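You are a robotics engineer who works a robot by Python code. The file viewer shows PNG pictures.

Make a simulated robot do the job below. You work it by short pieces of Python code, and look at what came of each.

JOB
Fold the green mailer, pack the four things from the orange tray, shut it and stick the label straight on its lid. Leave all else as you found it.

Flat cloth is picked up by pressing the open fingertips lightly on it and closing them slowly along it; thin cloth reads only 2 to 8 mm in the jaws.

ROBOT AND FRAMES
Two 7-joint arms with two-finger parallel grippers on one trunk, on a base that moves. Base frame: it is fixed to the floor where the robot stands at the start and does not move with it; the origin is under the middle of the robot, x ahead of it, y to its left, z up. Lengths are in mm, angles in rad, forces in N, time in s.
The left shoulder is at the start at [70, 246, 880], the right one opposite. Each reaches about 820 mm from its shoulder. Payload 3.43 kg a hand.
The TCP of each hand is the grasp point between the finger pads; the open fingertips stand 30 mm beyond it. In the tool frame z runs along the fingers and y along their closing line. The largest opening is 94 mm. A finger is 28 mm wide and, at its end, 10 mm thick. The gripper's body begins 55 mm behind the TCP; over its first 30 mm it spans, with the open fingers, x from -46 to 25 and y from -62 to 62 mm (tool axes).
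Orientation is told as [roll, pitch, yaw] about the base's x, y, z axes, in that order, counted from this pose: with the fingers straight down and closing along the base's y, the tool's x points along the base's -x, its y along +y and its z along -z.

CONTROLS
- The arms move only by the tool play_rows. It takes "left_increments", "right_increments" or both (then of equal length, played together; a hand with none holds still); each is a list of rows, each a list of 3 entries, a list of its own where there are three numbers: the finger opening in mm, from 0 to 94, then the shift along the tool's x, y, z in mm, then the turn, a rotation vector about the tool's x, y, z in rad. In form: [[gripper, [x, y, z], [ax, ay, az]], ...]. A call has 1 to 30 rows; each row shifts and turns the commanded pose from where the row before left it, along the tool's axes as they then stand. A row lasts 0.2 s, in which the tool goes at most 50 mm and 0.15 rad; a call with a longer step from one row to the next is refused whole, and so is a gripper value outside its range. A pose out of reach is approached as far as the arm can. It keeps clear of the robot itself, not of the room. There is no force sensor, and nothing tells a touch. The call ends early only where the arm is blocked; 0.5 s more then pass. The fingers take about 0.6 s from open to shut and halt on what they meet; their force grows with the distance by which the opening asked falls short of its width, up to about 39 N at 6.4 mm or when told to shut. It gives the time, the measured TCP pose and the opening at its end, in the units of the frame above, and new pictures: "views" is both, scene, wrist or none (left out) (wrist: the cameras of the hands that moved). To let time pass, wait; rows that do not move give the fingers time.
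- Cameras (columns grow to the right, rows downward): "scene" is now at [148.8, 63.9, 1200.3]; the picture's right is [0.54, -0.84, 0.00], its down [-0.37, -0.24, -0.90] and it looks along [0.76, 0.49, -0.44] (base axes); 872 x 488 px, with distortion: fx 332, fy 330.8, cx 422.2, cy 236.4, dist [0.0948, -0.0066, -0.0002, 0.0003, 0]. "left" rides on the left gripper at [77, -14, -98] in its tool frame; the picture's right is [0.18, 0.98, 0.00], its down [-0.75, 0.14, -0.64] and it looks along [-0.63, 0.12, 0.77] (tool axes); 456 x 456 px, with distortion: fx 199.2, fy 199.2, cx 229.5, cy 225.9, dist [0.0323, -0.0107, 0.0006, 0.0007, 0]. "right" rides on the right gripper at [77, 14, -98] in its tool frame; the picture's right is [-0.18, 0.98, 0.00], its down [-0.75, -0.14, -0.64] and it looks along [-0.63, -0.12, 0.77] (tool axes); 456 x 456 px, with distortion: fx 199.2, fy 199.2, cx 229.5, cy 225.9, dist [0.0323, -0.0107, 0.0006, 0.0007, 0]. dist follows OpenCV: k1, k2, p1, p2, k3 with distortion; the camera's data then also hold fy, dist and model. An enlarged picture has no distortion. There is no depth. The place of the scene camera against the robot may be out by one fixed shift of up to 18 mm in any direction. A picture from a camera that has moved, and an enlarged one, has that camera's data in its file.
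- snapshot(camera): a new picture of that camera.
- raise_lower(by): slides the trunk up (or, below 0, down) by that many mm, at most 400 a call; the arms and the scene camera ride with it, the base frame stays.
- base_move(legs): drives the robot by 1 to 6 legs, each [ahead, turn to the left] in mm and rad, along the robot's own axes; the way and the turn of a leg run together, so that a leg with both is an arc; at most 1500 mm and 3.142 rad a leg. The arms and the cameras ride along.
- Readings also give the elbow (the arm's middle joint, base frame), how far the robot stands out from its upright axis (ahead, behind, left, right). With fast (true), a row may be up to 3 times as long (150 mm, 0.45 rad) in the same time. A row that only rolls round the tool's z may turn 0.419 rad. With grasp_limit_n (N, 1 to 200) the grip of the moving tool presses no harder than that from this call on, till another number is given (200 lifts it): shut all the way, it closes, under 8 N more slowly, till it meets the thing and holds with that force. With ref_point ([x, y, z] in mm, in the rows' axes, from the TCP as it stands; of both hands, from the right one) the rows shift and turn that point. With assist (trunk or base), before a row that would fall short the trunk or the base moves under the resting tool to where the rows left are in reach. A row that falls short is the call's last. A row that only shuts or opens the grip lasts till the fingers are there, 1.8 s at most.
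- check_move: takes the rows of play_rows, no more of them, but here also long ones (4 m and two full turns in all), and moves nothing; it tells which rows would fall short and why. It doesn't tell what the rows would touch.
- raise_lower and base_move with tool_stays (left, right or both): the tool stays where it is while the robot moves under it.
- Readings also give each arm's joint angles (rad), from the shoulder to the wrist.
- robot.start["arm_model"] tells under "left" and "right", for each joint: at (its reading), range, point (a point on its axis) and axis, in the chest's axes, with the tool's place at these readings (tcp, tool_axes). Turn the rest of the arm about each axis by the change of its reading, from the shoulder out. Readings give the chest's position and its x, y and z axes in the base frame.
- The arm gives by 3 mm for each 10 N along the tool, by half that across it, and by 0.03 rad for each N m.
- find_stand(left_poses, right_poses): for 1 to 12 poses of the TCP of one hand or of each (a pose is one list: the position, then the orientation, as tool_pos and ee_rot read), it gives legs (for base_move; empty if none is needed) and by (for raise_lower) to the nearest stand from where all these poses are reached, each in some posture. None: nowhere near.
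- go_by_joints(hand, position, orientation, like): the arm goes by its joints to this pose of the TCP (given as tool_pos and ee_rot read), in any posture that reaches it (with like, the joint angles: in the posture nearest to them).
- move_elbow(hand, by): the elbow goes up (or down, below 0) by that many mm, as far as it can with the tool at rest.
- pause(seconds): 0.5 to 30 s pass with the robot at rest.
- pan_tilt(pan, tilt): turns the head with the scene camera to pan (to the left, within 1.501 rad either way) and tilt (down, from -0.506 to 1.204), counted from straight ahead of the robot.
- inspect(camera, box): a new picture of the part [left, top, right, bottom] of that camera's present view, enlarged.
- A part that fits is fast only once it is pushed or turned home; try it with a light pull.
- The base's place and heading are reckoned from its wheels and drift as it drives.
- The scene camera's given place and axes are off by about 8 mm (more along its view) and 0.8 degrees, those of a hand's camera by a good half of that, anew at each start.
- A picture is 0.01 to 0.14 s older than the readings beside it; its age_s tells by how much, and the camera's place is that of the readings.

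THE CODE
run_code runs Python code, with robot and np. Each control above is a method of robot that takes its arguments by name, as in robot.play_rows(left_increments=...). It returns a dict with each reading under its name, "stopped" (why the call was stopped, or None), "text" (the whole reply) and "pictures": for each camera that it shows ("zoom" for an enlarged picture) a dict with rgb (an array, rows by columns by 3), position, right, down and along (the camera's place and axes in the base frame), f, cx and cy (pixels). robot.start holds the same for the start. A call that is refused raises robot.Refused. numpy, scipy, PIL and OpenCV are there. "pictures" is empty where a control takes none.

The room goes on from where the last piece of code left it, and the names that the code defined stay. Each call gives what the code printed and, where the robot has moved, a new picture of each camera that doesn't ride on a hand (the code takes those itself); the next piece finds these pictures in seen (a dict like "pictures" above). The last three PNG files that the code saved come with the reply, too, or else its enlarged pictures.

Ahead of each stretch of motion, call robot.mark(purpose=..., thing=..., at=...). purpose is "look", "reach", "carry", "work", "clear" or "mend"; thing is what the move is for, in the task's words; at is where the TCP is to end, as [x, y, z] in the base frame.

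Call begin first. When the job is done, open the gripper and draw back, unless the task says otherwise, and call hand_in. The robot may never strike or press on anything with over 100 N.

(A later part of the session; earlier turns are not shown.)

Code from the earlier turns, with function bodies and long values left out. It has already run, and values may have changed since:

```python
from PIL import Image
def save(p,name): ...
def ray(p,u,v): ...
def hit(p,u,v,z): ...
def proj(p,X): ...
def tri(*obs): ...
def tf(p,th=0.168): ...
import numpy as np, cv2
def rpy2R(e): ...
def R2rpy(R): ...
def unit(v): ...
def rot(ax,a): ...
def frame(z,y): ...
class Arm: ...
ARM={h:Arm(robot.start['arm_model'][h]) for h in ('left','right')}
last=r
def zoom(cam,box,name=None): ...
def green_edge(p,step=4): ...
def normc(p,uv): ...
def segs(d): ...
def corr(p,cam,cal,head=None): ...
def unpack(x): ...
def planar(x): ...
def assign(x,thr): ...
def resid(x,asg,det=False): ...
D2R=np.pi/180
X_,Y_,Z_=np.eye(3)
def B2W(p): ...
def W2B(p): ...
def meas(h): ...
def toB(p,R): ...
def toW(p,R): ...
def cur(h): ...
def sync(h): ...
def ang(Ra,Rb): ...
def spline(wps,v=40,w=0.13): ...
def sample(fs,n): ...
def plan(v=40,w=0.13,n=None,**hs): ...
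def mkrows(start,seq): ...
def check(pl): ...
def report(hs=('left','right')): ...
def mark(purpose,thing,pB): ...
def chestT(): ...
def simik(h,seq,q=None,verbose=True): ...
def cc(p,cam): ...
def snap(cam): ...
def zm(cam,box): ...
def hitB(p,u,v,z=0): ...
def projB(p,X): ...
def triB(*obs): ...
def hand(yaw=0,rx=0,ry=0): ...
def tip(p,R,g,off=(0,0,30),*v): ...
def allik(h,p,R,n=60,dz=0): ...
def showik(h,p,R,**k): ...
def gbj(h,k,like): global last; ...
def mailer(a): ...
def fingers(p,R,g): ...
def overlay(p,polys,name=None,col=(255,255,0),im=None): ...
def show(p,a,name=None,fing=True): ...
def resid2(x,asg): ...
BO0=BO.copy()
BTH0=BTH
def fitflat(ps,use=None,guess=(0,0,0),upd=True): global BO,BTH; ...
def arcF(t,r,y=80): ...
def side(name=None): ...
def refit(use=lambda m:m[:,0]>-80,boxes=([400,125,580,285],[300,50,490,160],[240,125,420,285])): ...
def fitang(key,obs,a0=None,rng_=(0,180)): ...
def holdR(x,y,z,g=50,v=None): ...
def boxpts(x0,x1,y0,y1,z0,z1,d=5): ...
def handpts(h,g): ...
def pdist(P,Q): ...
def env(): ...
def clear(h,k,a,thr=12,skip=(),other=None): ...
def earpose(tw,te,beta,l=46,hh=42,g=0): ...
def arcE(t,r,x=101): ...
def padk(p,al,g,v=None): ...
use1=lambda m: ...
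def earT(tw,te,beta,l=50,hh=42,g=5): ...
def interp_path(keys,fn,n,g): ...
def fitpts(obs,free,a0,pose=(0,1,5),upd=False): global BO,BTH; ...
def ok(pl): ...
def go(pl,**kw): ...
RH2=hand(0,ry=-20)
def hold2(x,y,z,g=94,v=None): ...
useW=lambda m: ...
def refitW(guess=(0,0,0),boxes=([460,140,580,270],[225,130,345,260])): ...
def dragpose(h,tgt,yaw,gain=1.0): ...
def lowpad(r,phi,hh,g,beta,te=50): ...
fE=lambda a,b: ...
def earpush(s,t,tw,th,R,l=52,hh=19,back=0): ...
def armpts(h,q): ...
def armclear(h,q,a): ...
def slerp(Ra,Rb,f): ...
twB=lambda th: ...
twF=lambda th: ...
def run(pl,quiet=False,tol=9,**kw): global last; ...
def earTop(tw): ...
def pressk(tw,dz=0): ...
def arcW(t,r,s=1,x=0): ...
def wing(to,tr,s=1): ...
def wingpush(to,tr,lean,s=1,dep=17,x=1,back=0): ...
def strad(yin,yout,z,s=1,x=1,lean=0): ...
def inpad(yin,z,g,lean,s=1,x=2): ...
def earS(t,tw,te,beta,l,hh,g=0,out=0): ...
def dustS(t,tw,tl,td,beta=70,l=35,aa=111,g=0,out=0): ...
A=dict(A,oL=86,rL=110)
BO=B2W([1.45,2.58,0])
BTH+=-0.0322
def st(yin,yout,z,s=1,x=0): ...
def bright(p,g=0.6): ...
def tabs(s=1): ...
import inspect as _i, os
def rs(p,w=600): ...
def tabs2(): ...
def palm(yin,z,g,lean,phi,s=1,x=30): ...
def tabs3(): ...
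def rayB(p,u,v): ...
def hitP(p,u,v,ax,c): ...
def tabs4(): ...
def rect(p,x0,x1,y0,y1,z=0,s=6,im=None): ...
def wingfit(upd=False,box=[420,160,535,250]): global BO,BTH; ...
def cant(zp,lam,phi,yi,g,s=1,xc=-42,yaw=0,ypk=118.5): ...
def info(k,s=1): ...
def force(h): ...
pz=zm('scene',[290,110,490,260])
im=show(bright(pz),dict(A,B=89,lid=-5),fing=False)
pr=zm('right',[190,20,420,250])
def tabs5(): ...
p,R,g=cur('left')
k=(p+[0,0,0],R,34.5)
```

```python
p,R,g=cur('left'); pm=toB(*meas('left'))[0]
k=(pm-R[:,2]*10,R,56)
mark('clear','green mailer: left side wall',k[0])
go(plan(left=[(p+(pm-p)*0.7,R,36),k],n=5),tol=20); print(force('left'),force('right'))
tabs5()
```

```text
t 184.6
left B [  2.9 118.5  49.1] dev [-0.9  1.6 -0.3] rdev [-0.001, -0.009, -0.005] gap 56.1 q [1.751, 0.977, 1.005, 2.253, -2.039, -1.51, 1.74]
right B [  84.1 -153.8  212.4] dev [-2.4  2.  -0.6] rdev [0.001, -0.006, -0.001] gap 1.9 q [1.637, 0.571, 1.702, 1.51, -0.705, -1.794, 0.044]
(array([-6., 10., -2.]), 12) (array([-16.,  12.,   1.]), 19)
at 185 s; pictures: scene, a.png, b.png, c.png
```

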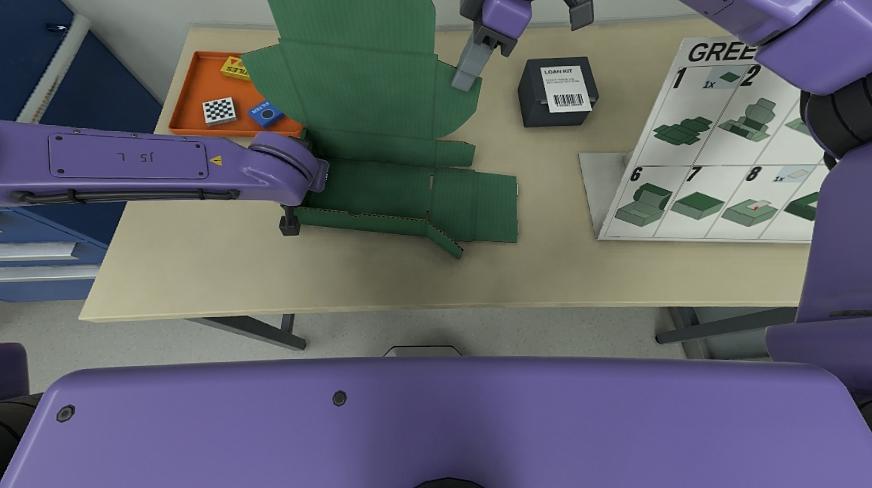

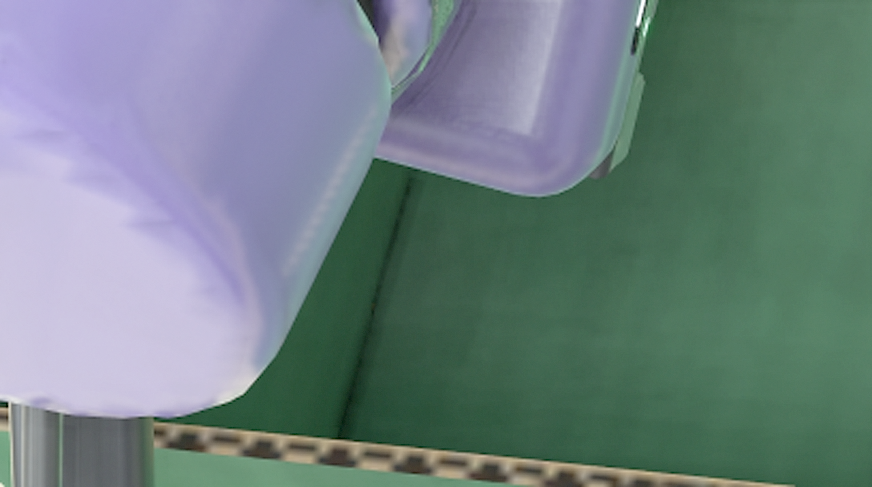

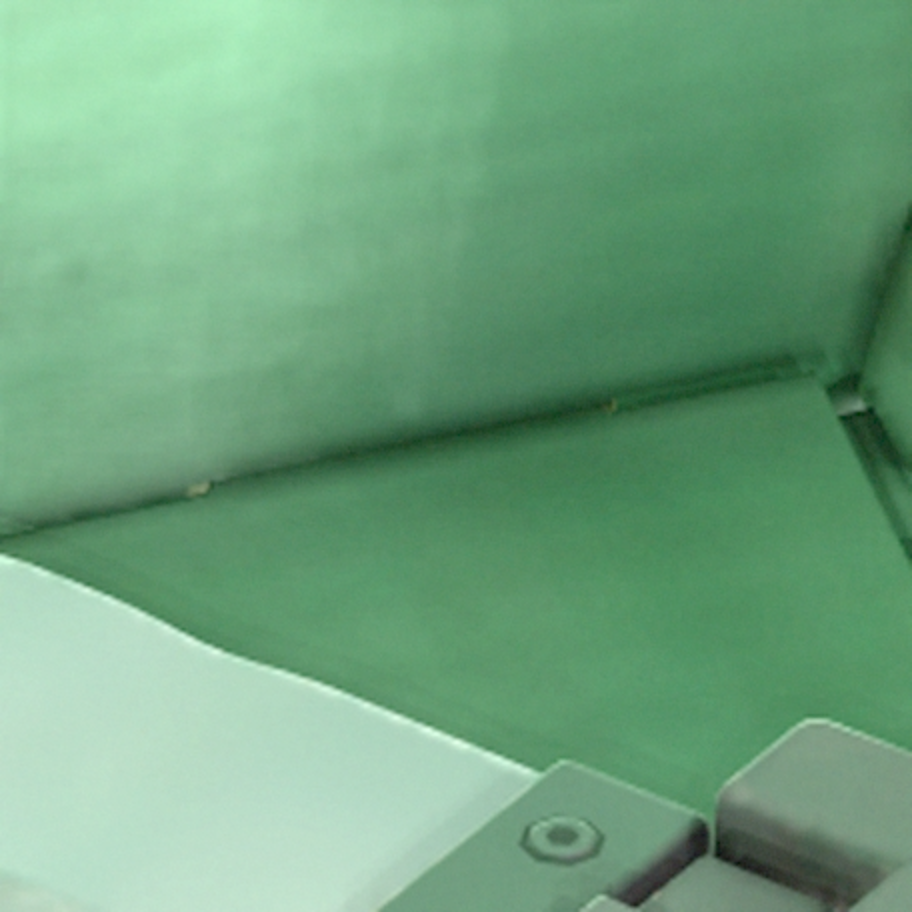

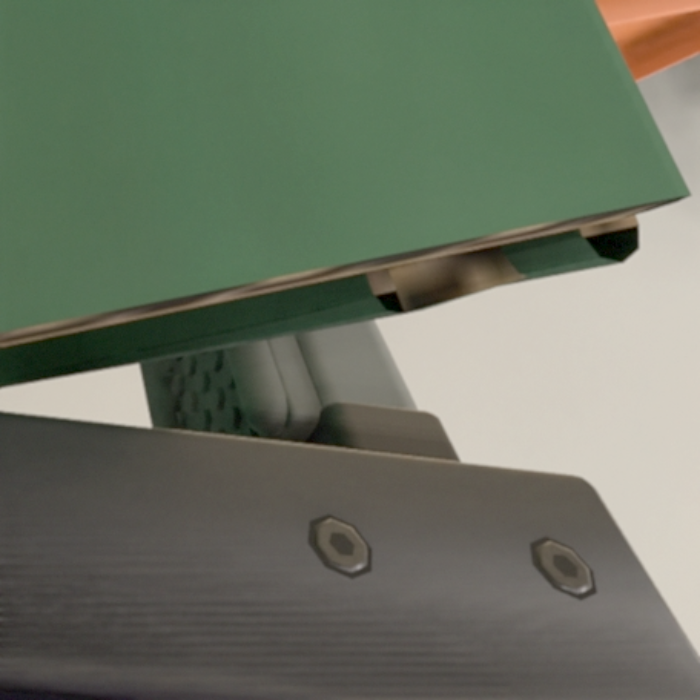

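```python
import linecache
keys=sorted([k for k in linecache.cache if k.startswith('code')],key=lambda s:int(s[4:]))
print(keys[:3],keys[-3:])
src={k:''.join(linecache.cache[k][2]) for k in keys}
for k in keys:
    if 'earpush(' in src[k] and 'go(' in src[k] and int(k[4:])<105: print('#####',k); print(src[k][:2200])
print(RH2)
```

```text
['code0', 'code1', 'code2'] ['code130', 'code131', 'code132']
##### code69

RF=hand(0,rx=-16,ry=2)
ret=[earpush(1,1,np.interp(th,[70,120,175],[78,76,71]),th,slerp(RB,RF,1) if th<100 else slerp(RB2,RF,(175-th)/80)) for th in (160,140,118,96,74,56)]
print([clear('left',k,dict(ANG,B=77,eBL=0),thr=8,skip=('f/eBL',)) for k in ret])
mark('clear','back left ear of the green mailer',ret[-1][0])
go({'left':ret[:5]+[(ret[4][0]+[-22,18,6],RF,0)]})
A=dict(ANG,B=77,eBL=86)
pb=zm('scene',[280,90,440,220]); show(pb,A,'b.png');
w=snap('left'); Image.fromarray(np.hstack([w['rgb'],show(w,A)])).save('c.png')

##### code74

RF=hand(0,rx=-12,ry=3); RF2=hand(0,rx=-30,ry=3)
thf=[-28,-14,0,18,38,58,78,98,118,138,155,167,175]
seqF=[earpush(-1,1,twF(th),th,slerp(RF,RF2,(th-40)/120),hh=np.interp(th,[0,175],[14.5,17])) for th in thf]
preF=earpush(-1,1,84,-28,RF,hh=16,back=8)
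cr=cur('right'); kr=(cr[0]+[-1.5,0,-2.5],cr[1],94)
pl=plan(left=[tip([-148,185,20],RF,0),preF],right=[kr],v=30)
print([clear('left',k,ANG,thr=8) for k in pl['left']]); Q=simik('left',pl['left']+seqF); print(max(q[3] for q in Q))
cl=[clear('left',k,dict(ANG,F=twF(th),eFL=th),thr=8,skip=('f/eFL',),other=kr) for th,k in zip(thf,seqF)]; print(cl)
mark('reach','front left ear of the green mailer',preF[0])
go(pl)
mark('work','front left ear of the green mailer',seqF[-1][0])
go({'left':seqF[:5]})
A=dict(ANG,F=88,eFL=38)
pb=zm('scene',[220,130,380,260]); show(pb,A,'b.png');
w=snap('left'); Image.fromarray(np.hstack([w['rgb'],show(w,A)])).save('c.png')

##### code75

go({'left':seqF[5:]+[seqF[-1]]})
A=dict(ANG,F=78,eFL=174)
w0=zm('left',[100,60,340,300]); im0=show(w0,A)
ret=[earpush(-1,1,np.interp(th,[70,120,175],[82,80,78]),th,slerp(RF,RF2,(th-40)/120),hh=17) for th in (160,140,118,96,74)]
ret.append((ret[-1][0]+[5,28,4],hand(0,rx=-10),0))
mark('clear','front left ear of the green mailer',ret[-1][0])
go({'left':ret})
A=dict(ANG,F=78,eFL=88,eBL=86)
pb=zm('scene',[240,100,400,240]); show(pb,A,'b.png');
w=snap('left'); Image.fromarray(np.hstack([im0,w['rgb']])).save('c.png')

[[-0.94  0.    0.34]
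 [ 0.    1.    0.  ]
 [-0.34  0.   -0.94]]
at 185 s; pictures: none, as the robot has not moved
```

```python
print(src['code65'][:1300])
pz=zm('scene',[380,110,530,270]); save(bright(pz),'a.png')
pw=zm('scene',[270,0,530,270]); save(bright(pw),'b.png')
o,c=wingfit(); save(bright(pz),'a.png'); print(np.polyfit(o[:,0],o[:,1],1),np.polyfit(o[:,0],o[:,2],1))
pr=zm('right',[190,20,420,250]); Image.fromarray(cv2.resize(bright(pr)['rgb'],(912,912))).save('c.png')
```

```text
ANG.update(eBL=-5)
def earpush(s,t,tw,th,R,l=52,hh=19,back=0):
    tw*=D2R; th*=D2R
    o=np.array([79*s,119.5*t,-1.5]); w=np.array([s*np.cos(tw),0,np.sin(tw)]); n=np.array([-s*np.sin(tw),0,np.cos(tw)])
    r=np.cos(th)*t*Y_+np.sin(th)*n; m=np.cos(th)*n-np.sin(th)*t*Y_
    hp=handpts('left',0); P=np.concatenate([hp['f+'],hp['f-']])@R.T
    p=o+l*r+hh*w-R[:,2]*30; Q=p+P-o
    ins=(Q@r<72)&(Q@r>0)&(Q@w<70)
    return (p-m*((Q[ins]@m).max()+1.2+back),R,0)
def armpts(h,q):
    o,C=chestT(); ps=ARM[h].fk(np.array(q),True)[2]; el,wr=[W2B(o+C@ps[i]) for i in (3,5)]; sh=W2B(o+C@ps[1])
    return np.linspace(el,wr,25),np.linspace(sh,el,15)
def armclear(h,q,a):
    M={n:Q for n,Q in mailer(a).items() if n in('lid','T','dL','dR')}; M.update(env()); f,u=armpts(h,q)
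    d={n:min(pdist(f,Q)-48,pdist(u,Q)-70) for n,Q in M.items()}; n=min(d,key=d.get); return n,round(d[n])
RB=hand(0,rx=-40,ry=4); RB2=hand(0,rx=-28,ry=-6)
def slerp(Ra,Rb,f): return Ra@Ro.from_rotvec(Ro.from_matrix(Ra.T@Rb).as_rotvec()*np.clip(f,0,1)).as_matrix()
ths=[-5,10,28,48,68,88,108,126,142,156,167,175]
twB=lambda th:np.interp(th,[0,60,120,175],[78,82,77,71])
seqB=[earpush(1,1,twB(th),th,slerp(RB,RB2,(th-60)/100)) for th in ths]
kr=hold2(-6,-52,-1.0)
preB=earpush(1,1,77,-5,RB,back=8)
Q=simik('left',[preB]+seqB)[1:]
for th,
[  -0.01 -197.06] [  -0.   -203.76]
at 185 s; pictures: b.png, a.png, c.png
```

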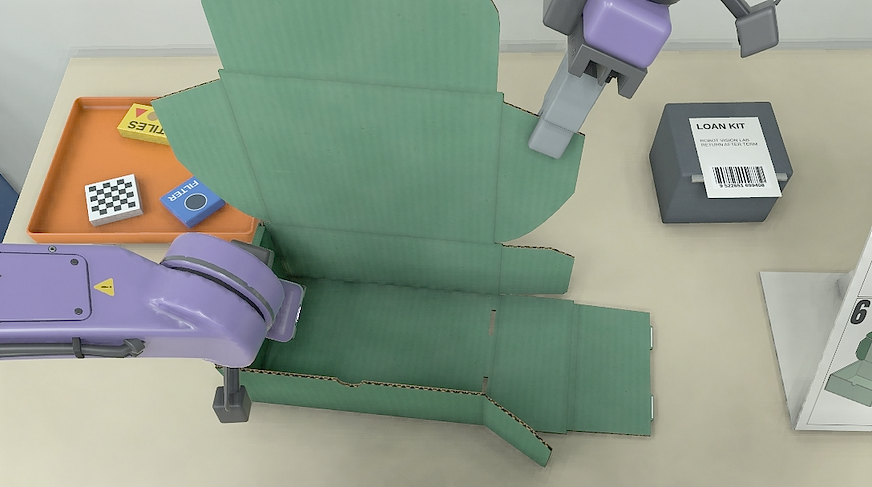

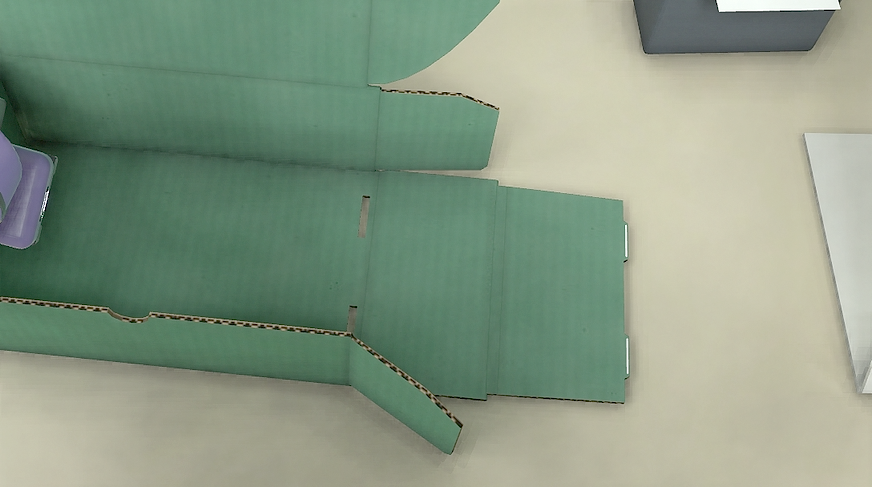

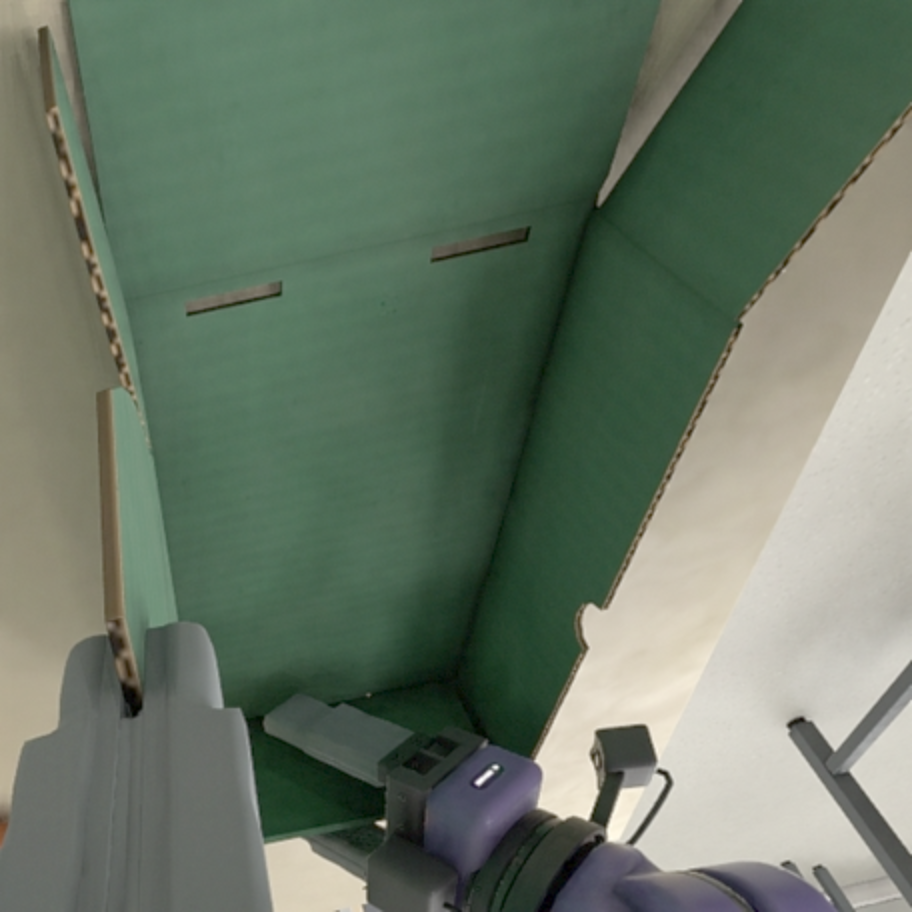

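```python
s3=open('/workdir/lib3.py').read().replace('200.5','198.2').replace('208*t','205.1*t').replace('113*t','112.2*t').replace('118*t','117.2*t').replace('zc=-1.5','zc=-1.2')
open('/workdir/lib3.py','w').write(s3); exec(compile(s3.split('def fingers')[0],'lib3b','exec'))
obs=[(pz,'sR1',1,(363,196)),(pz,'sR1',2,(370,196)),(pz,'sR1',0,(359,237)),(pz,'sR1',3,(366,237)),(pz,'sR-1',0,(351,306)),(pz,'base',1,(378,172)),(pz,'F',1,(352,334)),(pz,'B',1,(379,86)),
(pz,'eBR',4,(488,167)),(pz,'eBR',3,(498,108)),(pz,'eBR',2,(463,95)),(pz,'eFR',4,(452,454)),(pz,'eFR',3,(462,426)),(pz,'oR',2,(498,180)),(pz,'oR',1,(486,399)),
(pw,'F',2,(218,368)),(pw,'B',2,(262,224)),(pw,'lid',1,(502,93)),(pw,'lid',2,(219,70)),(pw,'dL',4,(153,100))]
obs+=[(pr,n,i,(u/2,v/2)) for n,i,(u,v) in (('sR1',1,(187,315)),('sR1',0,(282,294)),('sR-1',0,(431,262)),('sR-1',1,(529,240)),('base',0,(595,207)),('F',1,(740,322)),('base',3,(458,678)),('eBR',4,(44,29)),('eBR',3,(53,108)))]
M,a,t=fitpts(obs,['F','B','eFR','eBR','lid','dL'],A,upd=True)
A.update({k:float(a[k]) for k in ('F','B','eFR','eBR','lid','dL')})
print('first frame',((BO-BO0)@rot(Z_,BTH0))[:2],(BTH-BTH0)/D2R)
show(bright(pw),A,'a.png')
```

```text
pose [-10.3   1.5   0.    0.    0.   -0.7] {'F': 87.2, 'B': 85.7, 'eFR': -31.7, 'eBR': -5.1, 'lid': -1.8, 'dL': -2.3} res [1.3 1.5 1.9 2.1 1.7 0.8 1.5 2.2 3.9 2.9 2.3 2.4 1.4 1.6 2.3 2.2 0.7 1.1 0.9 0.7 2.7 3.  3.2 4.2 6.2 6.7 2.7 3.9 3.7]
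first frame [  9.97 114.61] -7.417810616103281
at 185 s; pictures: a.png
```

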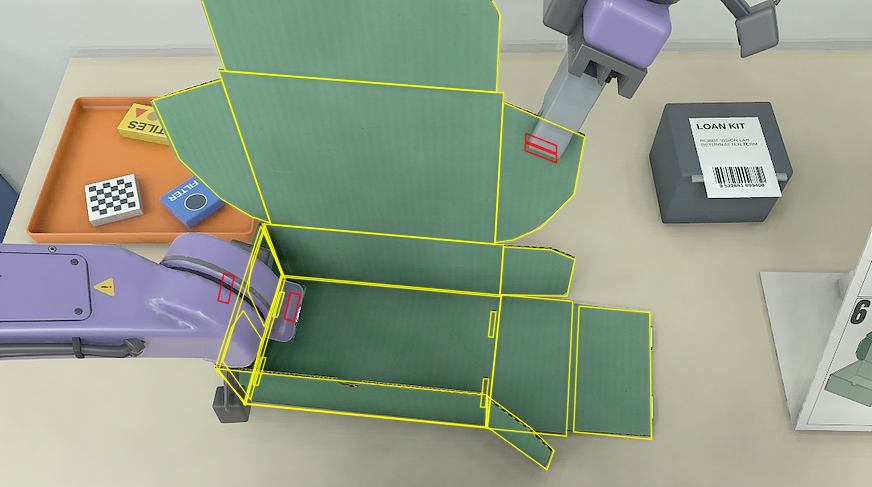

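```python
RH3=hand(0,ry=-10)
def hold3(x,y,z,g=64,v=None): return tip([x,y,z],RH3,g,(0,0,30),*([v] if v else []))
RB=hand(0,rx=40,ry=4); RB2=hand(0,rx=28,ry=-6)
ths=[-5,10,28,48,68,88,108,126,142,156,167,175]
seqB=[earpush(1,-1,85.5,th,slerp(RB,RB2,(th-60)/100)) for th in ths]
preB=earpush(1,-1,85.5,-5,RB,back=8)
cl=cur('left'); cr=cur('right')
wl=[(cl[0]-cl[1][:,2]*45+[0,0,8],cl[1],60),tip([-22,100,103],hand(0,rx=8,ry=-22),64),hold3(-14,58,92),hold3(-10,54,45),hold3(-10,54,10),hold3(-10,54,-3.5,64,8)]
wr=[(cr[0]-cr[1][:,2]*12,cr[1],22,8),(cr[0]-cr[1][:,2]*34+[0,-10,0],cr[1],22),tip([112,-212,190],hand(55,rx=22,ry=5),10),tip([118,-205,110],hand(12,rx=30,ry=4),0),tip([114,-183,42],RB,0),preB]
pl=plan(left=wl,right=wr,v=30,w=0.14); print(len(pl['left']),ok(pl))
Q=simik('right',pl['right']+seqB); QL=simik('left',pl['left'])
for a,b,q in zip(pl['left'],pl['right'],Q): print(clear('left',a,A,thr=7),clear('right',b,A,thr=12,other=a),armclear('right',q,A))
for th,k,q in zip(ths,seqB,Q[len(pl['right']):]): print(th,clear('right',k,dict(A,eBR=th),thr=12,skip=('f/eBR',),other=wl[-1]),armclear('right',q,A),q.round(2))
```

```text
16 True
right maxerr 0.001 maxstep 0.17 q [ 1.58  0.51  1.28  1.74 -1.36 -0.92  1.61] elbowB [ -63. -478.  307.]
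left maxerr 0.000 maxstep 0.15 q [ 1.71  0.86  1.12  2.09 -1.45 -1.37  1.56] elbowB [-214.  323.  328.]
[] ['f+/dR 7', 'f-/dR 6'] ('board', 80)
[] ['f-/dR 11'] ('board', 89)
[] [] ('board', 92)
[] [] ('board', 89)
[] [] ('board', 84)
[] [] ('board', 78)
[] [] ('board', 72)
[] [] ('board', 63)
[] [] ('board', 52)
[] [] ('board', 39)
[] [] ('board', 25)
[] [] ('board', 10)
[] [] ('board', -9)
['f+/table 5', 'f+/base 2', 'f-/table 5', 'f-/base 2'] [] ('board', -23)
['f+/table -1', 'f+/base 0', 'f-/table -1', 'f-/base 0', 'body/iL 4'] [] ('board', -31)
['f+/table -3', 'f+/base 0', 'f-/table -3', 'f-/base 0', 'body/iL 3'] ['f+/eBR 11', 'f-/table 10', 'f-/eBR 11'] ('board', -27)
-5 ['f-/table 11'] ('board', -25) [ 1.38  0.8   1.47  1.58 -0.82 -1.03  0.88]
10 ['f-/oR 10'] ('board', -20) [ 1.38  0.84  1.46  1.65 -0.85 -1.01  0.91]
28 ['f-/oR 11'] ('board', -12) [ 1.39  0.87  1.44  1.72 -0.88 -0.98  0.94]
48 ['f-/oR 12', 'body/dR 10'] ('board', 1) [ 1.4   0.89  1.42  1.8  -0.94 -0.94  0.99]
68 [] ('board', 19) [ 1.43  0.88  1.39  1.86 -1.03 -0.9   1.09]
88 [] ('board', 40) [ 1.48  0.82  1.34  1.9  -1.16 -0.86  1.26]
108 [] ('dR', 48) [ 1.53  0.76  1.31  1.91 -1.27 -0.86  1.4 ]
126 [] ('dR', 40) [ 1.56  0.69  1.29  1.9  -1.33 -0.87  1.51]
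142 [] ('dR', 34) [ 1.58  0.62  1.27  1.87 -1.38 -0.89  1.6 ]
156 ['body/lid 8', 'body/dR 6'] ('dR', 28) [ 1.59  0.57  1.27  1.82 -1.39 -0.91  1.64]
167 ['body/lid 0', 'body/dR 0'] ('dR', 21) [ 1.59  0.53  1.27  1.78 -1.38 -0.91  1.64]
175 ['f+/B 5', 'f-/B 4', 'body/lid 0', 'body/dR 0', 'wrist/dR 7'] ('dR', 13) [ 1.58  0.51  1.28  1.74 -1.36 -0.92  1.61]
at 185 s; pictures: scene
```

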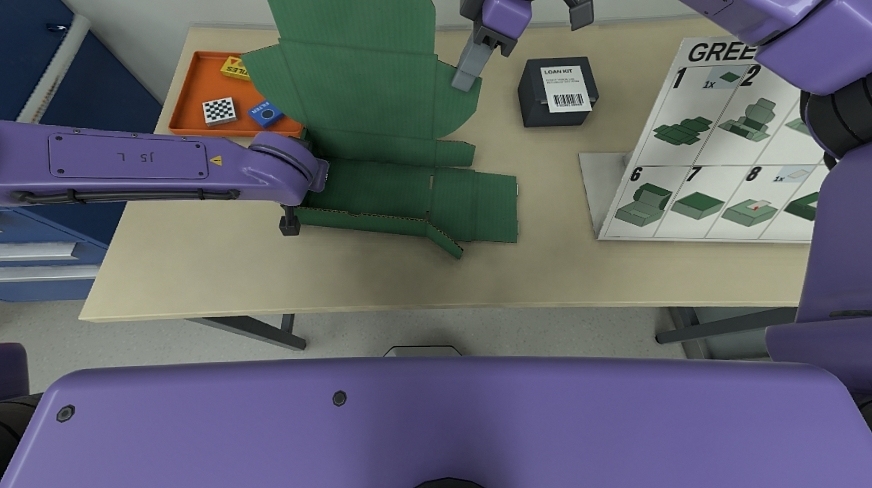

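```python
pt=zm('scene',[165,40,315,145]); save(pt,'a.png')
print(sorted(os.listdir('/workdir/pics'))[-5:], len(os.listdir('/workdir/pics')))
print([k for k in keys if 'tray' in src[k]])
m=robot.start['arm_model']['right']; print(np.array(m['range']).round(2))
o,C=chestT()
for h in ('left','right'):
    ps=ARM[h].fk(np.array(last[h+'_joint angles']),True)[2]; print(h,[W2B(o+C@ps[i]).round(0) for i in (1,3,5)])
```

```text
[] 0
['code4', 'code8', 'code19', 'code38', 'code47', 'code55']
[[-1.15  2.97]
 [-0.4   2.57]
 [-2.57  2.57]
 [ 0.03  2.51]
 [-2.86  2.86]
 [-2.86  2.86]
 [-3.    3.  ]]
left [array([-398.,   98.,  312.]), array([-243.,  344.,  329.]), array([-96.,  72., 198.])]
right [array([-341., -391.,  312.]), array([ -69., -492.,  333.]), array([ 117., -219.,  391.])]
at 185 s; pictures: a.png
```

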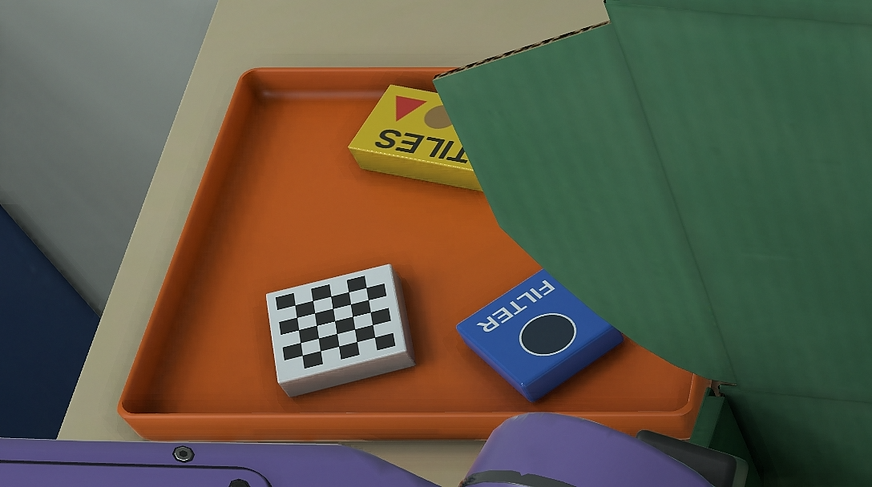

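```python
RH3=hand(0,ry=-8)
RB=hand(0,rx=38,ry=4); RB2=hand(0,rx=27,ry=-15)
wl=[(cl[0]-cl[1][:,2]*45+[0,0,8],cl[1],60),tip([-22,100,103],hand(0,rx=8,ry=-22),64),hold3(-14,56,92),hold3(-10,50,45),hold3(-10,50,10),hold3(-10,50,-4.5,64,8)]
wr=[(cr[0]-cr[1][:,2]*10,cr[1],22,6),(cr[0]-cr[1][:,2]*34+[0,-10,0],cr[1],22,18),tip([108,-208,200],hand(62,rx=20,ry=5),12,(0,0,30),18),tip([112,-205,165],hand(40,rx=22,ry=4),4,(0,0,30),18)]
pl=plan(left=wl,right=wr,v=32,w=0.14)
SH=np.array([-4,82,0.])
pl2={}
n2=9
fl=spline([wl[-1],hold3(-10+SH[0],50+SH[1],-4.5)],15)[0]; fr=spline([wr[-1],tip([114,-165,115],hand(14,rx=28,ry=4),0),tip([112,-122,48],RB,0)],30,0.14)[0]
sm=lambda s:s*s*(3-2*s)*0.5+s*0.5
pl2={'left':[fl(sm(i/n2)) for i in range(1,n2+1)],'right':[fr(i/n2) for i in range(1,n2+1)]}
tot={h:pl[h]+pl2[h] for h in pl}; print(len(tot['left']),ok(tot))
Q=simik('right',tot['right']); QL=simik('left',tot['left'])
for i,(a,b,q) in enumerate(zip(tot['left'],tot['right'],Q)):
    sh=(a[0]-wl[-1][0])*0.75 if i>=len(pl['left']) else np.zeros(3)
    print(i,clear('left',(a[0]-sh/0.75,*a[1:]),A,thr=6),[c for c in clear('right',(b[0]-sh,*b[1:]),A,thr=12) if 'board' not in c],armclear('right',q,A)) if i<3 or i>10 else None
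```

```text
20 True
right maxerr 0.001 maxstep 0.09 q [ 1.46  0.65  1.47  1.51 -0.84 -1.08  1.03] elbowB [ -79. -515.  281.]
left maxerr 0.001 maxstep 0.22 q [ 1.72  1.08  1.1   2.08 -1.4  -1.37  1.32] elbowB [-267.  358.  323.]
0 [] ['f+/dR 6', 'f-/dR 5'] ('board', 79)
1 [] ['f+/dR 11', 'f-/dR 10'] ('board', 83)
2 [] ['f-/dR 12'] ('board', 90)
11 ['f+/table -3', 'f+/base 0', 'f-/table -3', 'f-/base 0'] [] ('board', 53)
12 ['f+/table -3', 'f+/base 0', 'f-/table -3', 'f-/base 0'] [] ('board', 47)
13 ['f+/table -3', 'f+/base 0', 'f-/table -3', 'f-/base 0'] [] ('board', 40)
14 ['f+/table -3', 'f+/base 0', 'f-/table -3', 'f-/base 0'] [] ('board', 34)
15 ['f+/table -3', 'f+/base 0', 'f-/table -3', 'f-/base 0'] [] ('board', 28)
16 ['f+/table -3', 'f+/base 0', 'f-/table -3', 'f-/base 0'] [] ('board', 19)
17 ['f+/table -3', 'f+/base 0', 'f-/table -3', 'f-/base 0'] [] ('board', 14)
18 ['f+/table -3', 'f+/base 0', 'f-/table -3', 'f-/base 0'] [] ('board', 10)
19 ['f+/table -3', 'f+/base 0', 'f-/table -3', 'f-/base 0'] [] ('board', 6)
at 185 s; pictures: scene
```

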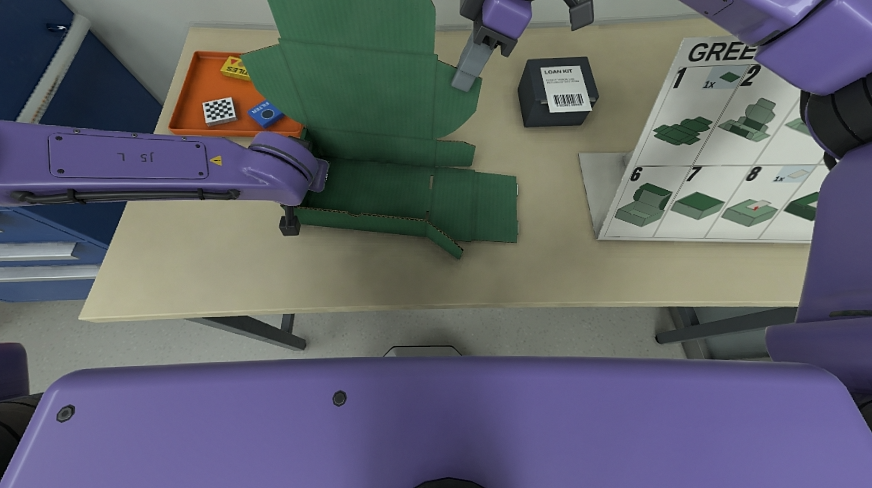

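```python
SH=np.array([-34,90,0.]); n2=9
fl=spline([wl[-1],hold3(-10+SH[0],50+SH[1],-4.5)],15)[0]; fr=spline([wr[-1],tip([104,-160,122],hand(14,rx=27,ry=3),0),tip([90,-116,56],hand(0,rx=36,ry=3),0)],30,0.14)[0]
pl2={'left':[fl(sm(i/n2)) for i in range(1,n2+1)],'right':[fr(i/n2) for i in range(1,n2+1)]}
tot={h:pl[h]+pl2[h] for h in pl}
Q=simik('right',tot['right']); QL=simik('left',tot['left']); worst=999
for i,(a,b,q) in enumerate(zip(tot['left'],tot['right'],Q)):
    if i>10:
        c_=[clear('right',(b[0]-(a[0]-wl[-1][0])*f_,*b[1:]),A,thr=12) for f_ in (0.7,1.0)]
        print(i,c_,armclear('right',q,{})); worst=min(worst,armclear('right',q,{})[1])
print(worst)
```

```text
right maxerr 0.001 maxstep 0.09 q [ 1.51  0.68  1.44  1.63 -0.92 -1.05  1.16] elbowB [ -81. -521.  292.]
left maxerr 0.001 maxstep 0.22 q [ 1.74  1.18  1.07  2.19 -1.44 -1.39  1.34] elbowB [-295.  370.  321.]
11 [[], []] ('board', 56)
12 [[], []] ('board', 52)
13 [[], []] ('board', 48)
14 [[], []] ('board', 44)
15 [[], []] ('board', 40)
16 [[], []] ('board', 34)
17 [['body/dR 11'], []] ('board', 30)
18 [['body/dR 9'], []] ('board', 27)
19 [['f+/eBR 12', 'f-/eBR 12', 'body/dR 5'], []] ('board', 24)
24
at 185 s; pictures: none, as the robot has not moved
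```

```python
mark('reach','green mailer: hold floor with left hand',wl[-1][0])
go(pl,tol=10,quiet=True)
mark('carry','green mailer: slide clear of the instruction board',pl2['left'][-1][0])
go(pl2,tol=12); print(armclear('right',last['right_joint angles'],{}))
pz=zm('scene',[330,110,490,270]); save(bright(pz),'a.png')
pr=snap('right'); Image.fromarray(rs(pr,912)).save('b.png')
```

```text
t 191.5
left B [-45.7 135.8  31.5] dev [ 2.5 -4.2  6.3] rdev [-0.002, -0.015, -0.009] gap 63.7 q [1.763, 1.18, 1.075, 2.192, -1.433, -1.389, 1.33]
right B [  90.1 -131.    79.5] dev [-1.5  2.6 -0.8] rdev [0.001, -0.008, -0.005] gap 0.0 q [1.532, 0.663, 1.41, 1.63, -0.923, -1.03, 1.166]
('board', 26)
at 192 s; pictures: scene, a.png, b.png
```

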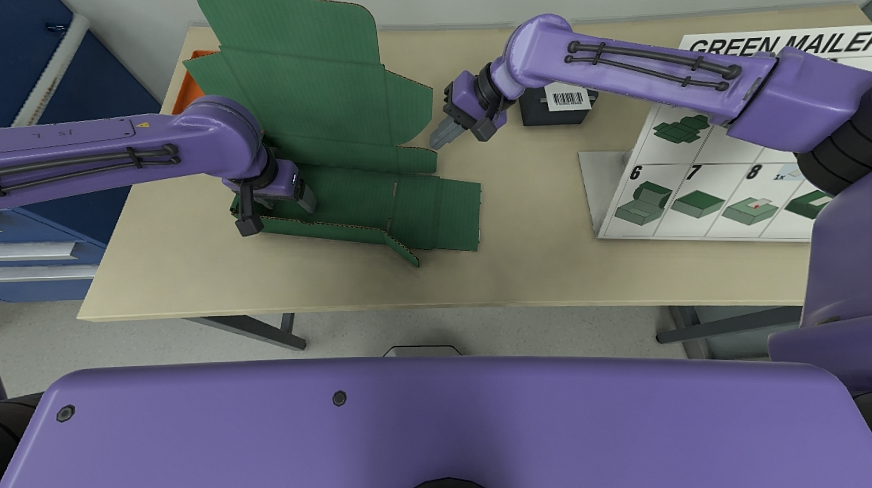

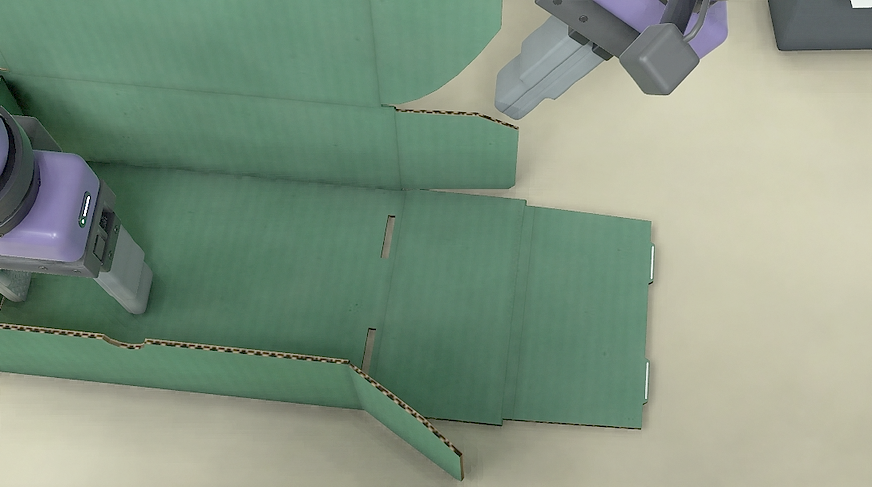

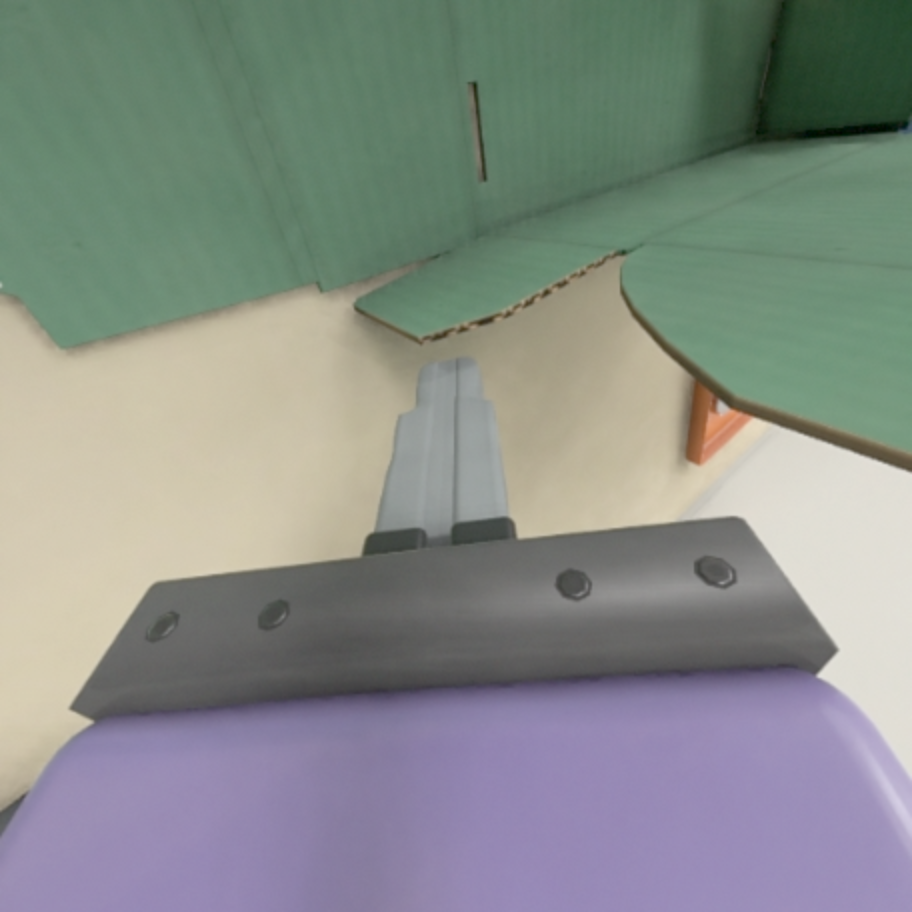

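```python
BO=B2W([-28,80,0])
obs=[(pz,'sR1',1,(388,216)),(pz,'sR1',2,(396,216)),(pz,'sR1',0,(381,258)),(pz,'sR1',3,(389,259)),(pz,'sR-1',0,(368,329)),(pz,'base',1,(403,190)),(pz,'F',1,(349,361)),(pz,'B',1,(394,106)),
(pz,'eBR',4,(514,188)),(pz,'eBR',3,(518,128)),(pz,'eBR',2,(479,115)),(pz,'eFR',4,(463,479)),(pz,'eFR',3,(461,453)),(pz,'oR',2,(526,200)),(pz,'oR',1,(502,424)),(pz,'lid',0,(382,105))]
obs+=[(pr,n,i,(u/2,v/2)) for n,i,(u,v) in (('sR1',1,(486,181)),('sR1',0,(477,82)),('eBR',4,(355,305)),('eBR',3,(421,341)),('oR',2,(321,292)),('B',1,(628,250)),('dR',3,(733,403)),('base',2,(757,140)))]
M,a,t=fitpts(obs,['F','B','eFR','eBR','lid'],A,upd=True)
A.update({k:float(a[k]) for k in ('F','B','eFR','eBR','lid')})
print('first frame',((BO-BO0)@rot(Z_,BTH0))[:2],(BTH-BTH0)/D2R); report()
pw=zm('scene',[190,0,500,280]); show(bright(pw),A,'a.png'); Image.fromarray(cv2.resize(show(bright(pr),A),(912,912))).save('b.png')
```

```text
pose [  1.4 -12.1   0.    0.    0.    1. ] {'F': 87.9, 'B': 85.9, 'eFR': -32.7, 'eBR': -6.0, 'lid': 2.4} res [2.4 2.7 2.4 2.3 1.3 0.4 2.4 1.7 1.8 1.9 3.5 3.5 2.  3.1 1.5 2.5 1.9 3.6 4.  3.2 4.7 8.1 4.8 2.9]
first frame [ -7.61 185.33] -6.819142917340456
left B [-18.4  68.1  31.5] dev [ 2.4 -4.2  6.3] rdev [-0.002, -0.015, -0.009] gap 63.7 q [1.763, 1.18, 1.075, 2.192, -1.433, -1.389, 1.33]
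right B [ 114.6 -200.    79.5] dev [-1.4  2.7 -0.8] rdev [0.001, -0.008, -0.005] gap 0.0 q [1.532, 0.663, 1.41, 1.63, -0.923, -1.03, 1.166]
at 192 s; pictures: a.png, b.png
```

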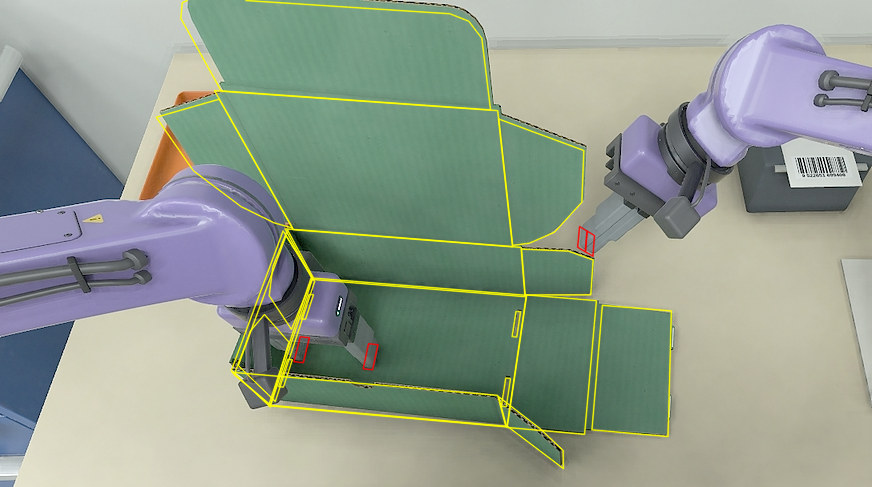

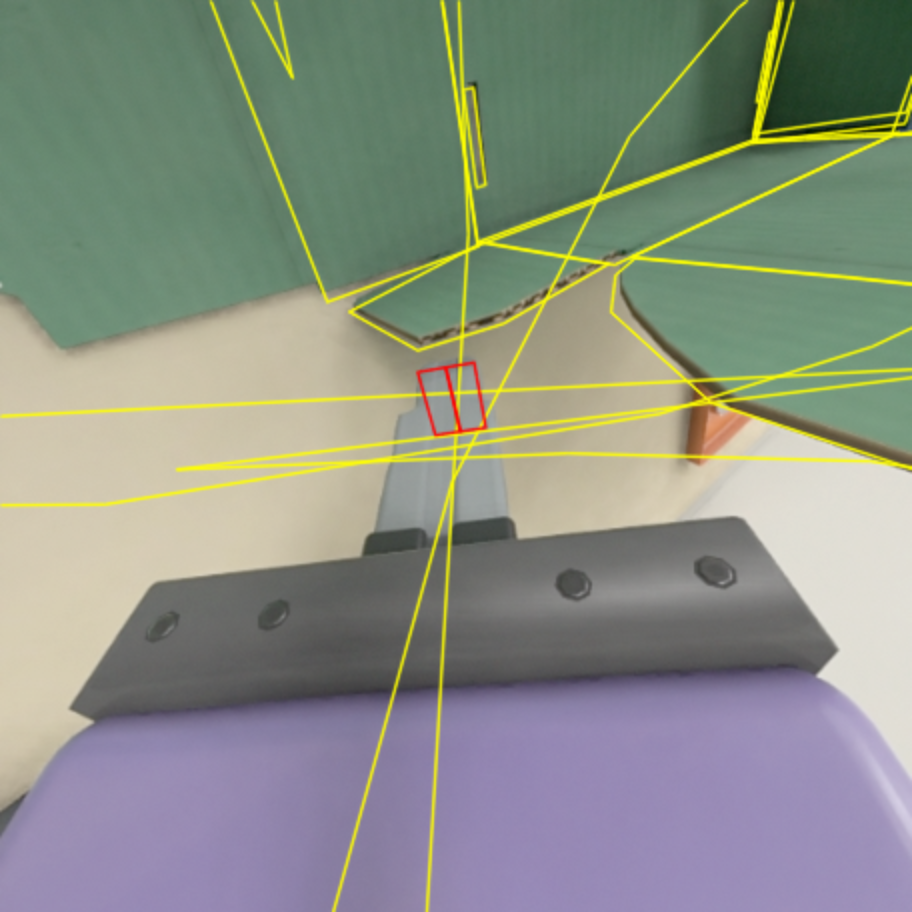

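```python
A.update(lid=0.5)
RB=hand(0,rx=37,ry=3); RB2=hand(0,rx=27,ry=-16)
ths=[-6,10,28,48,68,88,108,126,142,156,167,175]
RBf=lambda th:slerp(RB,RB2,(th-55)/105)
seqB=[earpush(1,-1,85.5,th,RBf(th),l=np.interp(th,[0,70],[56,52]),hh=20) for th in ths]
preB=earpush(1,-1,85.5,-6,RB,l=56,hh=22,back=8)
retB=[earpush(1,-1,85.5,th,slerp(RB2,hand(0,rx=16,ry=-6),(175-th)/90),hh=21) for th in (160,140,118,96,76)]
RF=hand(0,rx=12,ry=3); RF2=hand(0,rx=24,ry=8)
thf=[-32,-16,0,18,38,58,78,98,118,138,155,167,175]
RFf=lambda th:slerp(RF,RF2,(th-40)/120)
seqF=[earpush(-1,-1,87,th,RFf(th),hh=np.interp(th,[0,175],[15,17])) for th in thf]
preF=earpush(-1,-1,87,-32,RF,hh=17,back=8)
cl=cur('left'); kl=(cl[0]+[3,-4.8,0],cl[1],64)
pl=plan(right=[preB],left=[kl],v=25)
allk=pl['right']+seqB+retB; Q=simik('right',allk)
for th,k,q in zip([-6]*len(pl['right'])+ths+[160,140,118,96,86],allk,Q): print(th,clear('right',k,dict(A,eBR=th),thr=12,skip=('f/eBR',),other=kl),armclear('right',q,A))
Q2=simik('right',[preF]+seqF,q=Q[-1])
for th,k,q in zip([-32]+thf,[preF]+seqF,Q2): print(th,toB(*toW(*k[:2]))[0].round(0),clear('right',k,dict(A,eBR=88,eFR=th),thr=12,skip=('f/eFR',),other=kl),armclear('right',q,A),q[3].round(2))
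```

```text
right maxerr 0.001 maxstep 0.22 q [ 1.76  0.41  1.17  1.86 -1.3  -1.09  1.86] elbowB [ -40. -520.  347.]
-6 ['body/dR 8'] ('board', 21)
-6 ['body/dR 11'] ('board', 18)
-6 ['body/dR 11'] ('board', 20)
10 ['f-/oR 12'] ('board', 25)
28 ['body/dR 12'] ('board', 33)
48 ['body/dR 6'] ('board', 44)
68 [] ('board', 61)
88 [] ('dR', 58)
108 [] ('dR', 57)
126 [] ('dR', 57)
142 [] ('dR', 58)
156 [] ('dR', 57)
167 ['f-/B 12'] ('dR', 50)
175 ['f+/B 5', 'f-/base 12', 'f-/B 4', 'body/lid 9', 'body/dR 8'] ('dR', 43)
160 [] ('dR', 51)
140 [] ('dR', 57)
118 [] ('dR', 57)
96 [] ('dR', 51)
86 [] ('dR', 45)
right maxerr 0.001 maxstep 0.43 q [ 1.63  0.27  1.26  1.83 -1.19 -0.99  1.82] elbowB [ -31. -478.  315.]
-32 [-141. -148.   41.] [] ('board', 111) 2.19
-32 [-135. -152.   40.] ['f-/table 11'] ('board', 111) 2.19
-16 [-119. -168.   41.] ['f-/table 11'] ('board', 115) 2.2
0 [ -99. -178.   42.] ['f-/oR 12'] ('board', 118) 2.18
18 [ -83. -182.   43.] ['f-/oR 10'] ('board', 119) 2.15
38 [ -64. -181.   44.] ['f-/oR 12'] ('dR', 107) 2.09
58 [ -45. -172.   45.] [] ('dR', 85) 2.02
78 [ -30. -154.   46.] [] ('dR', 66) 1.93
98 [ -24. -134.   46.] [] ('dR', 54) 1.86
118 [ -23. -120.   46.] [] ('dR', 50) 1.83
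138 [ -28. -104.   45.] ['f-/base 12'] ('dR', 50) 1.8
155 [-38. -92.  44.] ['f-/base 11'] ('dR', 57) 1.8
167 [-48. -85.  44.] ['f-/base 11'] ('dR', 66) 1.82
175 [-56. -81.  44.] ['f+/F 5', 'f-/base 10', 'f-/F 5'] ('dR', 73) 1.83
at 192 s; pictures: none, as the robot has not moved
```

```python
mark('reach','back right ear of the green mailer',preB[0])
go(pl,quiet=True,tol=10)
mark('work','back right ear of the green mailer',seqB[-1][0])
go({'right':seqB+[seqB[-1]]}); 
w0=zm('right',[100,60,356,316]); im0=show(bright(w0),dict(A,eBR=174))
p0=zm('scene',[300,120,460,240]); show(bright(p0),dict(A,eBR=174),'b.png'); Image.fromarray(np.hstack([bright(w0)['rgb'],im0])).save('a.png')
```

```text
t 196.0
left B [-16.3  66.7  30.1] dev [ 1.6 -0.8  4.9] rdev [0.004, -0.007, 0.001] gap 64.1 q [1.721, 1.162, 1.105, 2.173, -1.438, -1.395, 1.339]
right B [ 52.2 -80.9  44.4] dev [-1.1  1.1 -1.3] rdev [-0.004, -0.006, -0.004] gap 0.0 q [1.614, 0.272, 1.225, 1.74, -1.731, -0.941, 2.096]
at 196 s; pictures: scene, b.png, a.png
```

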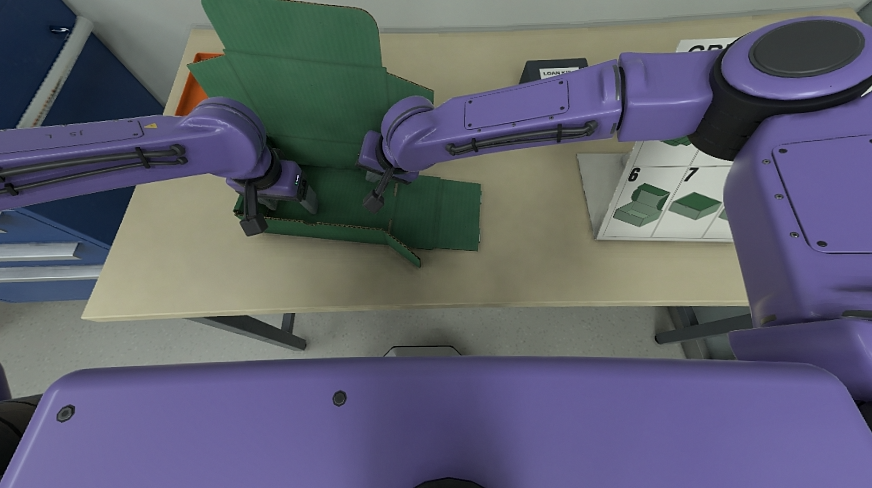

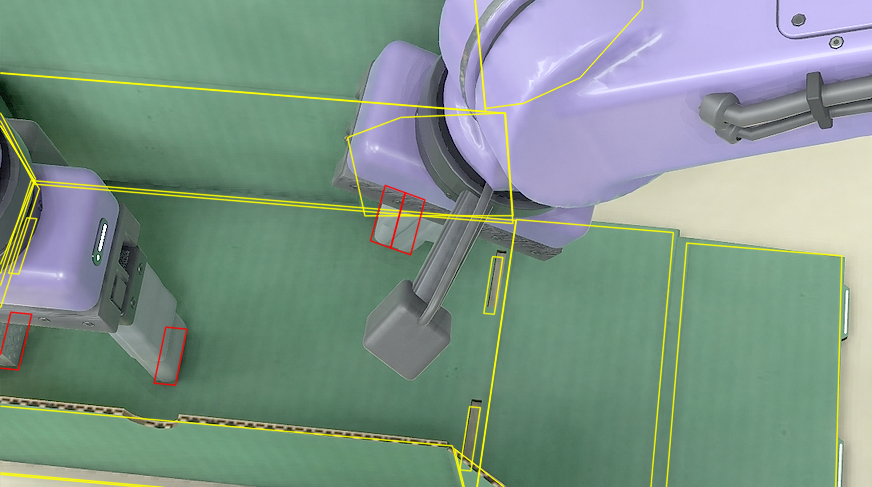

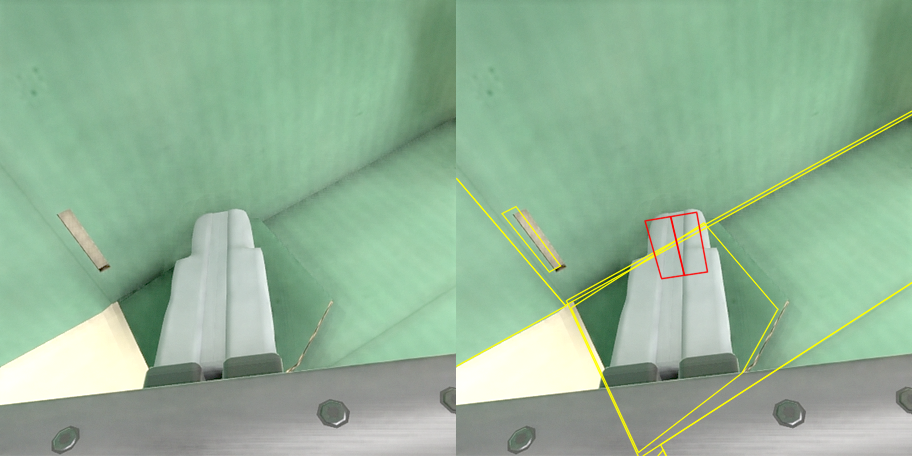

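```python
wr=[tip([-25,-192,26],hand(0,rx=12,ry=0),0),tip([-105,-212,24],RF,0),tip([-150,-186,21],RF,0),preF]
fr,T=spline([retB[-1]]+wr,30,0.14); n=int(np.ceil(T)); seq=retB+[fr(i/n) for i in range(1,n+1)]
Q=simik('right',seq); print(max(q[3] for q in Q))
print([clear('right',k,dict(A,eBR=88),thr=9) for k in seq[4:]])
mark('reach','front right ear of the green mailer',preF[0])
go({'right':seq})
pz=zm('scene',[300,120,490,280]); show(bright(pz),dict(A,eBR=88),'b.png')
w=snap('right'); Image.fromarray(np.hstack([bright(w)['rgb'],show(bright(w),dict(A,eBR=88))])).save('a.png')
```

```text
right maxerr 0.000 maxstep 0.13 q [ 1.74  0.29  1.17  2.18 -1.36 -1.15  2.3 ] elbowB [ -37. -484.  351.]
2.3453632171293703
[[], [], [], [], [], [], [], [], [], []]
t 199.4
left B [-16.1  66.6  30. ] dev [ 1.8 -0.9  4.8] rdev [0.005, -0.007, 0.001] gap 64.1 q [1.731, 1.166, 1.108, 2.18, -1.422, -1.407, 1.342]
right B [-143.3 -142.6   38.6] dev [-2.2  5.1 -2.9] rdev [0.0, -0.01, -0.0] gap 0.0 q [1.747, 0.272, 1.18, 2.182, -1.363, -1.154, 2.325]
at 199 s; pictures: scene, b.png, a.png
```

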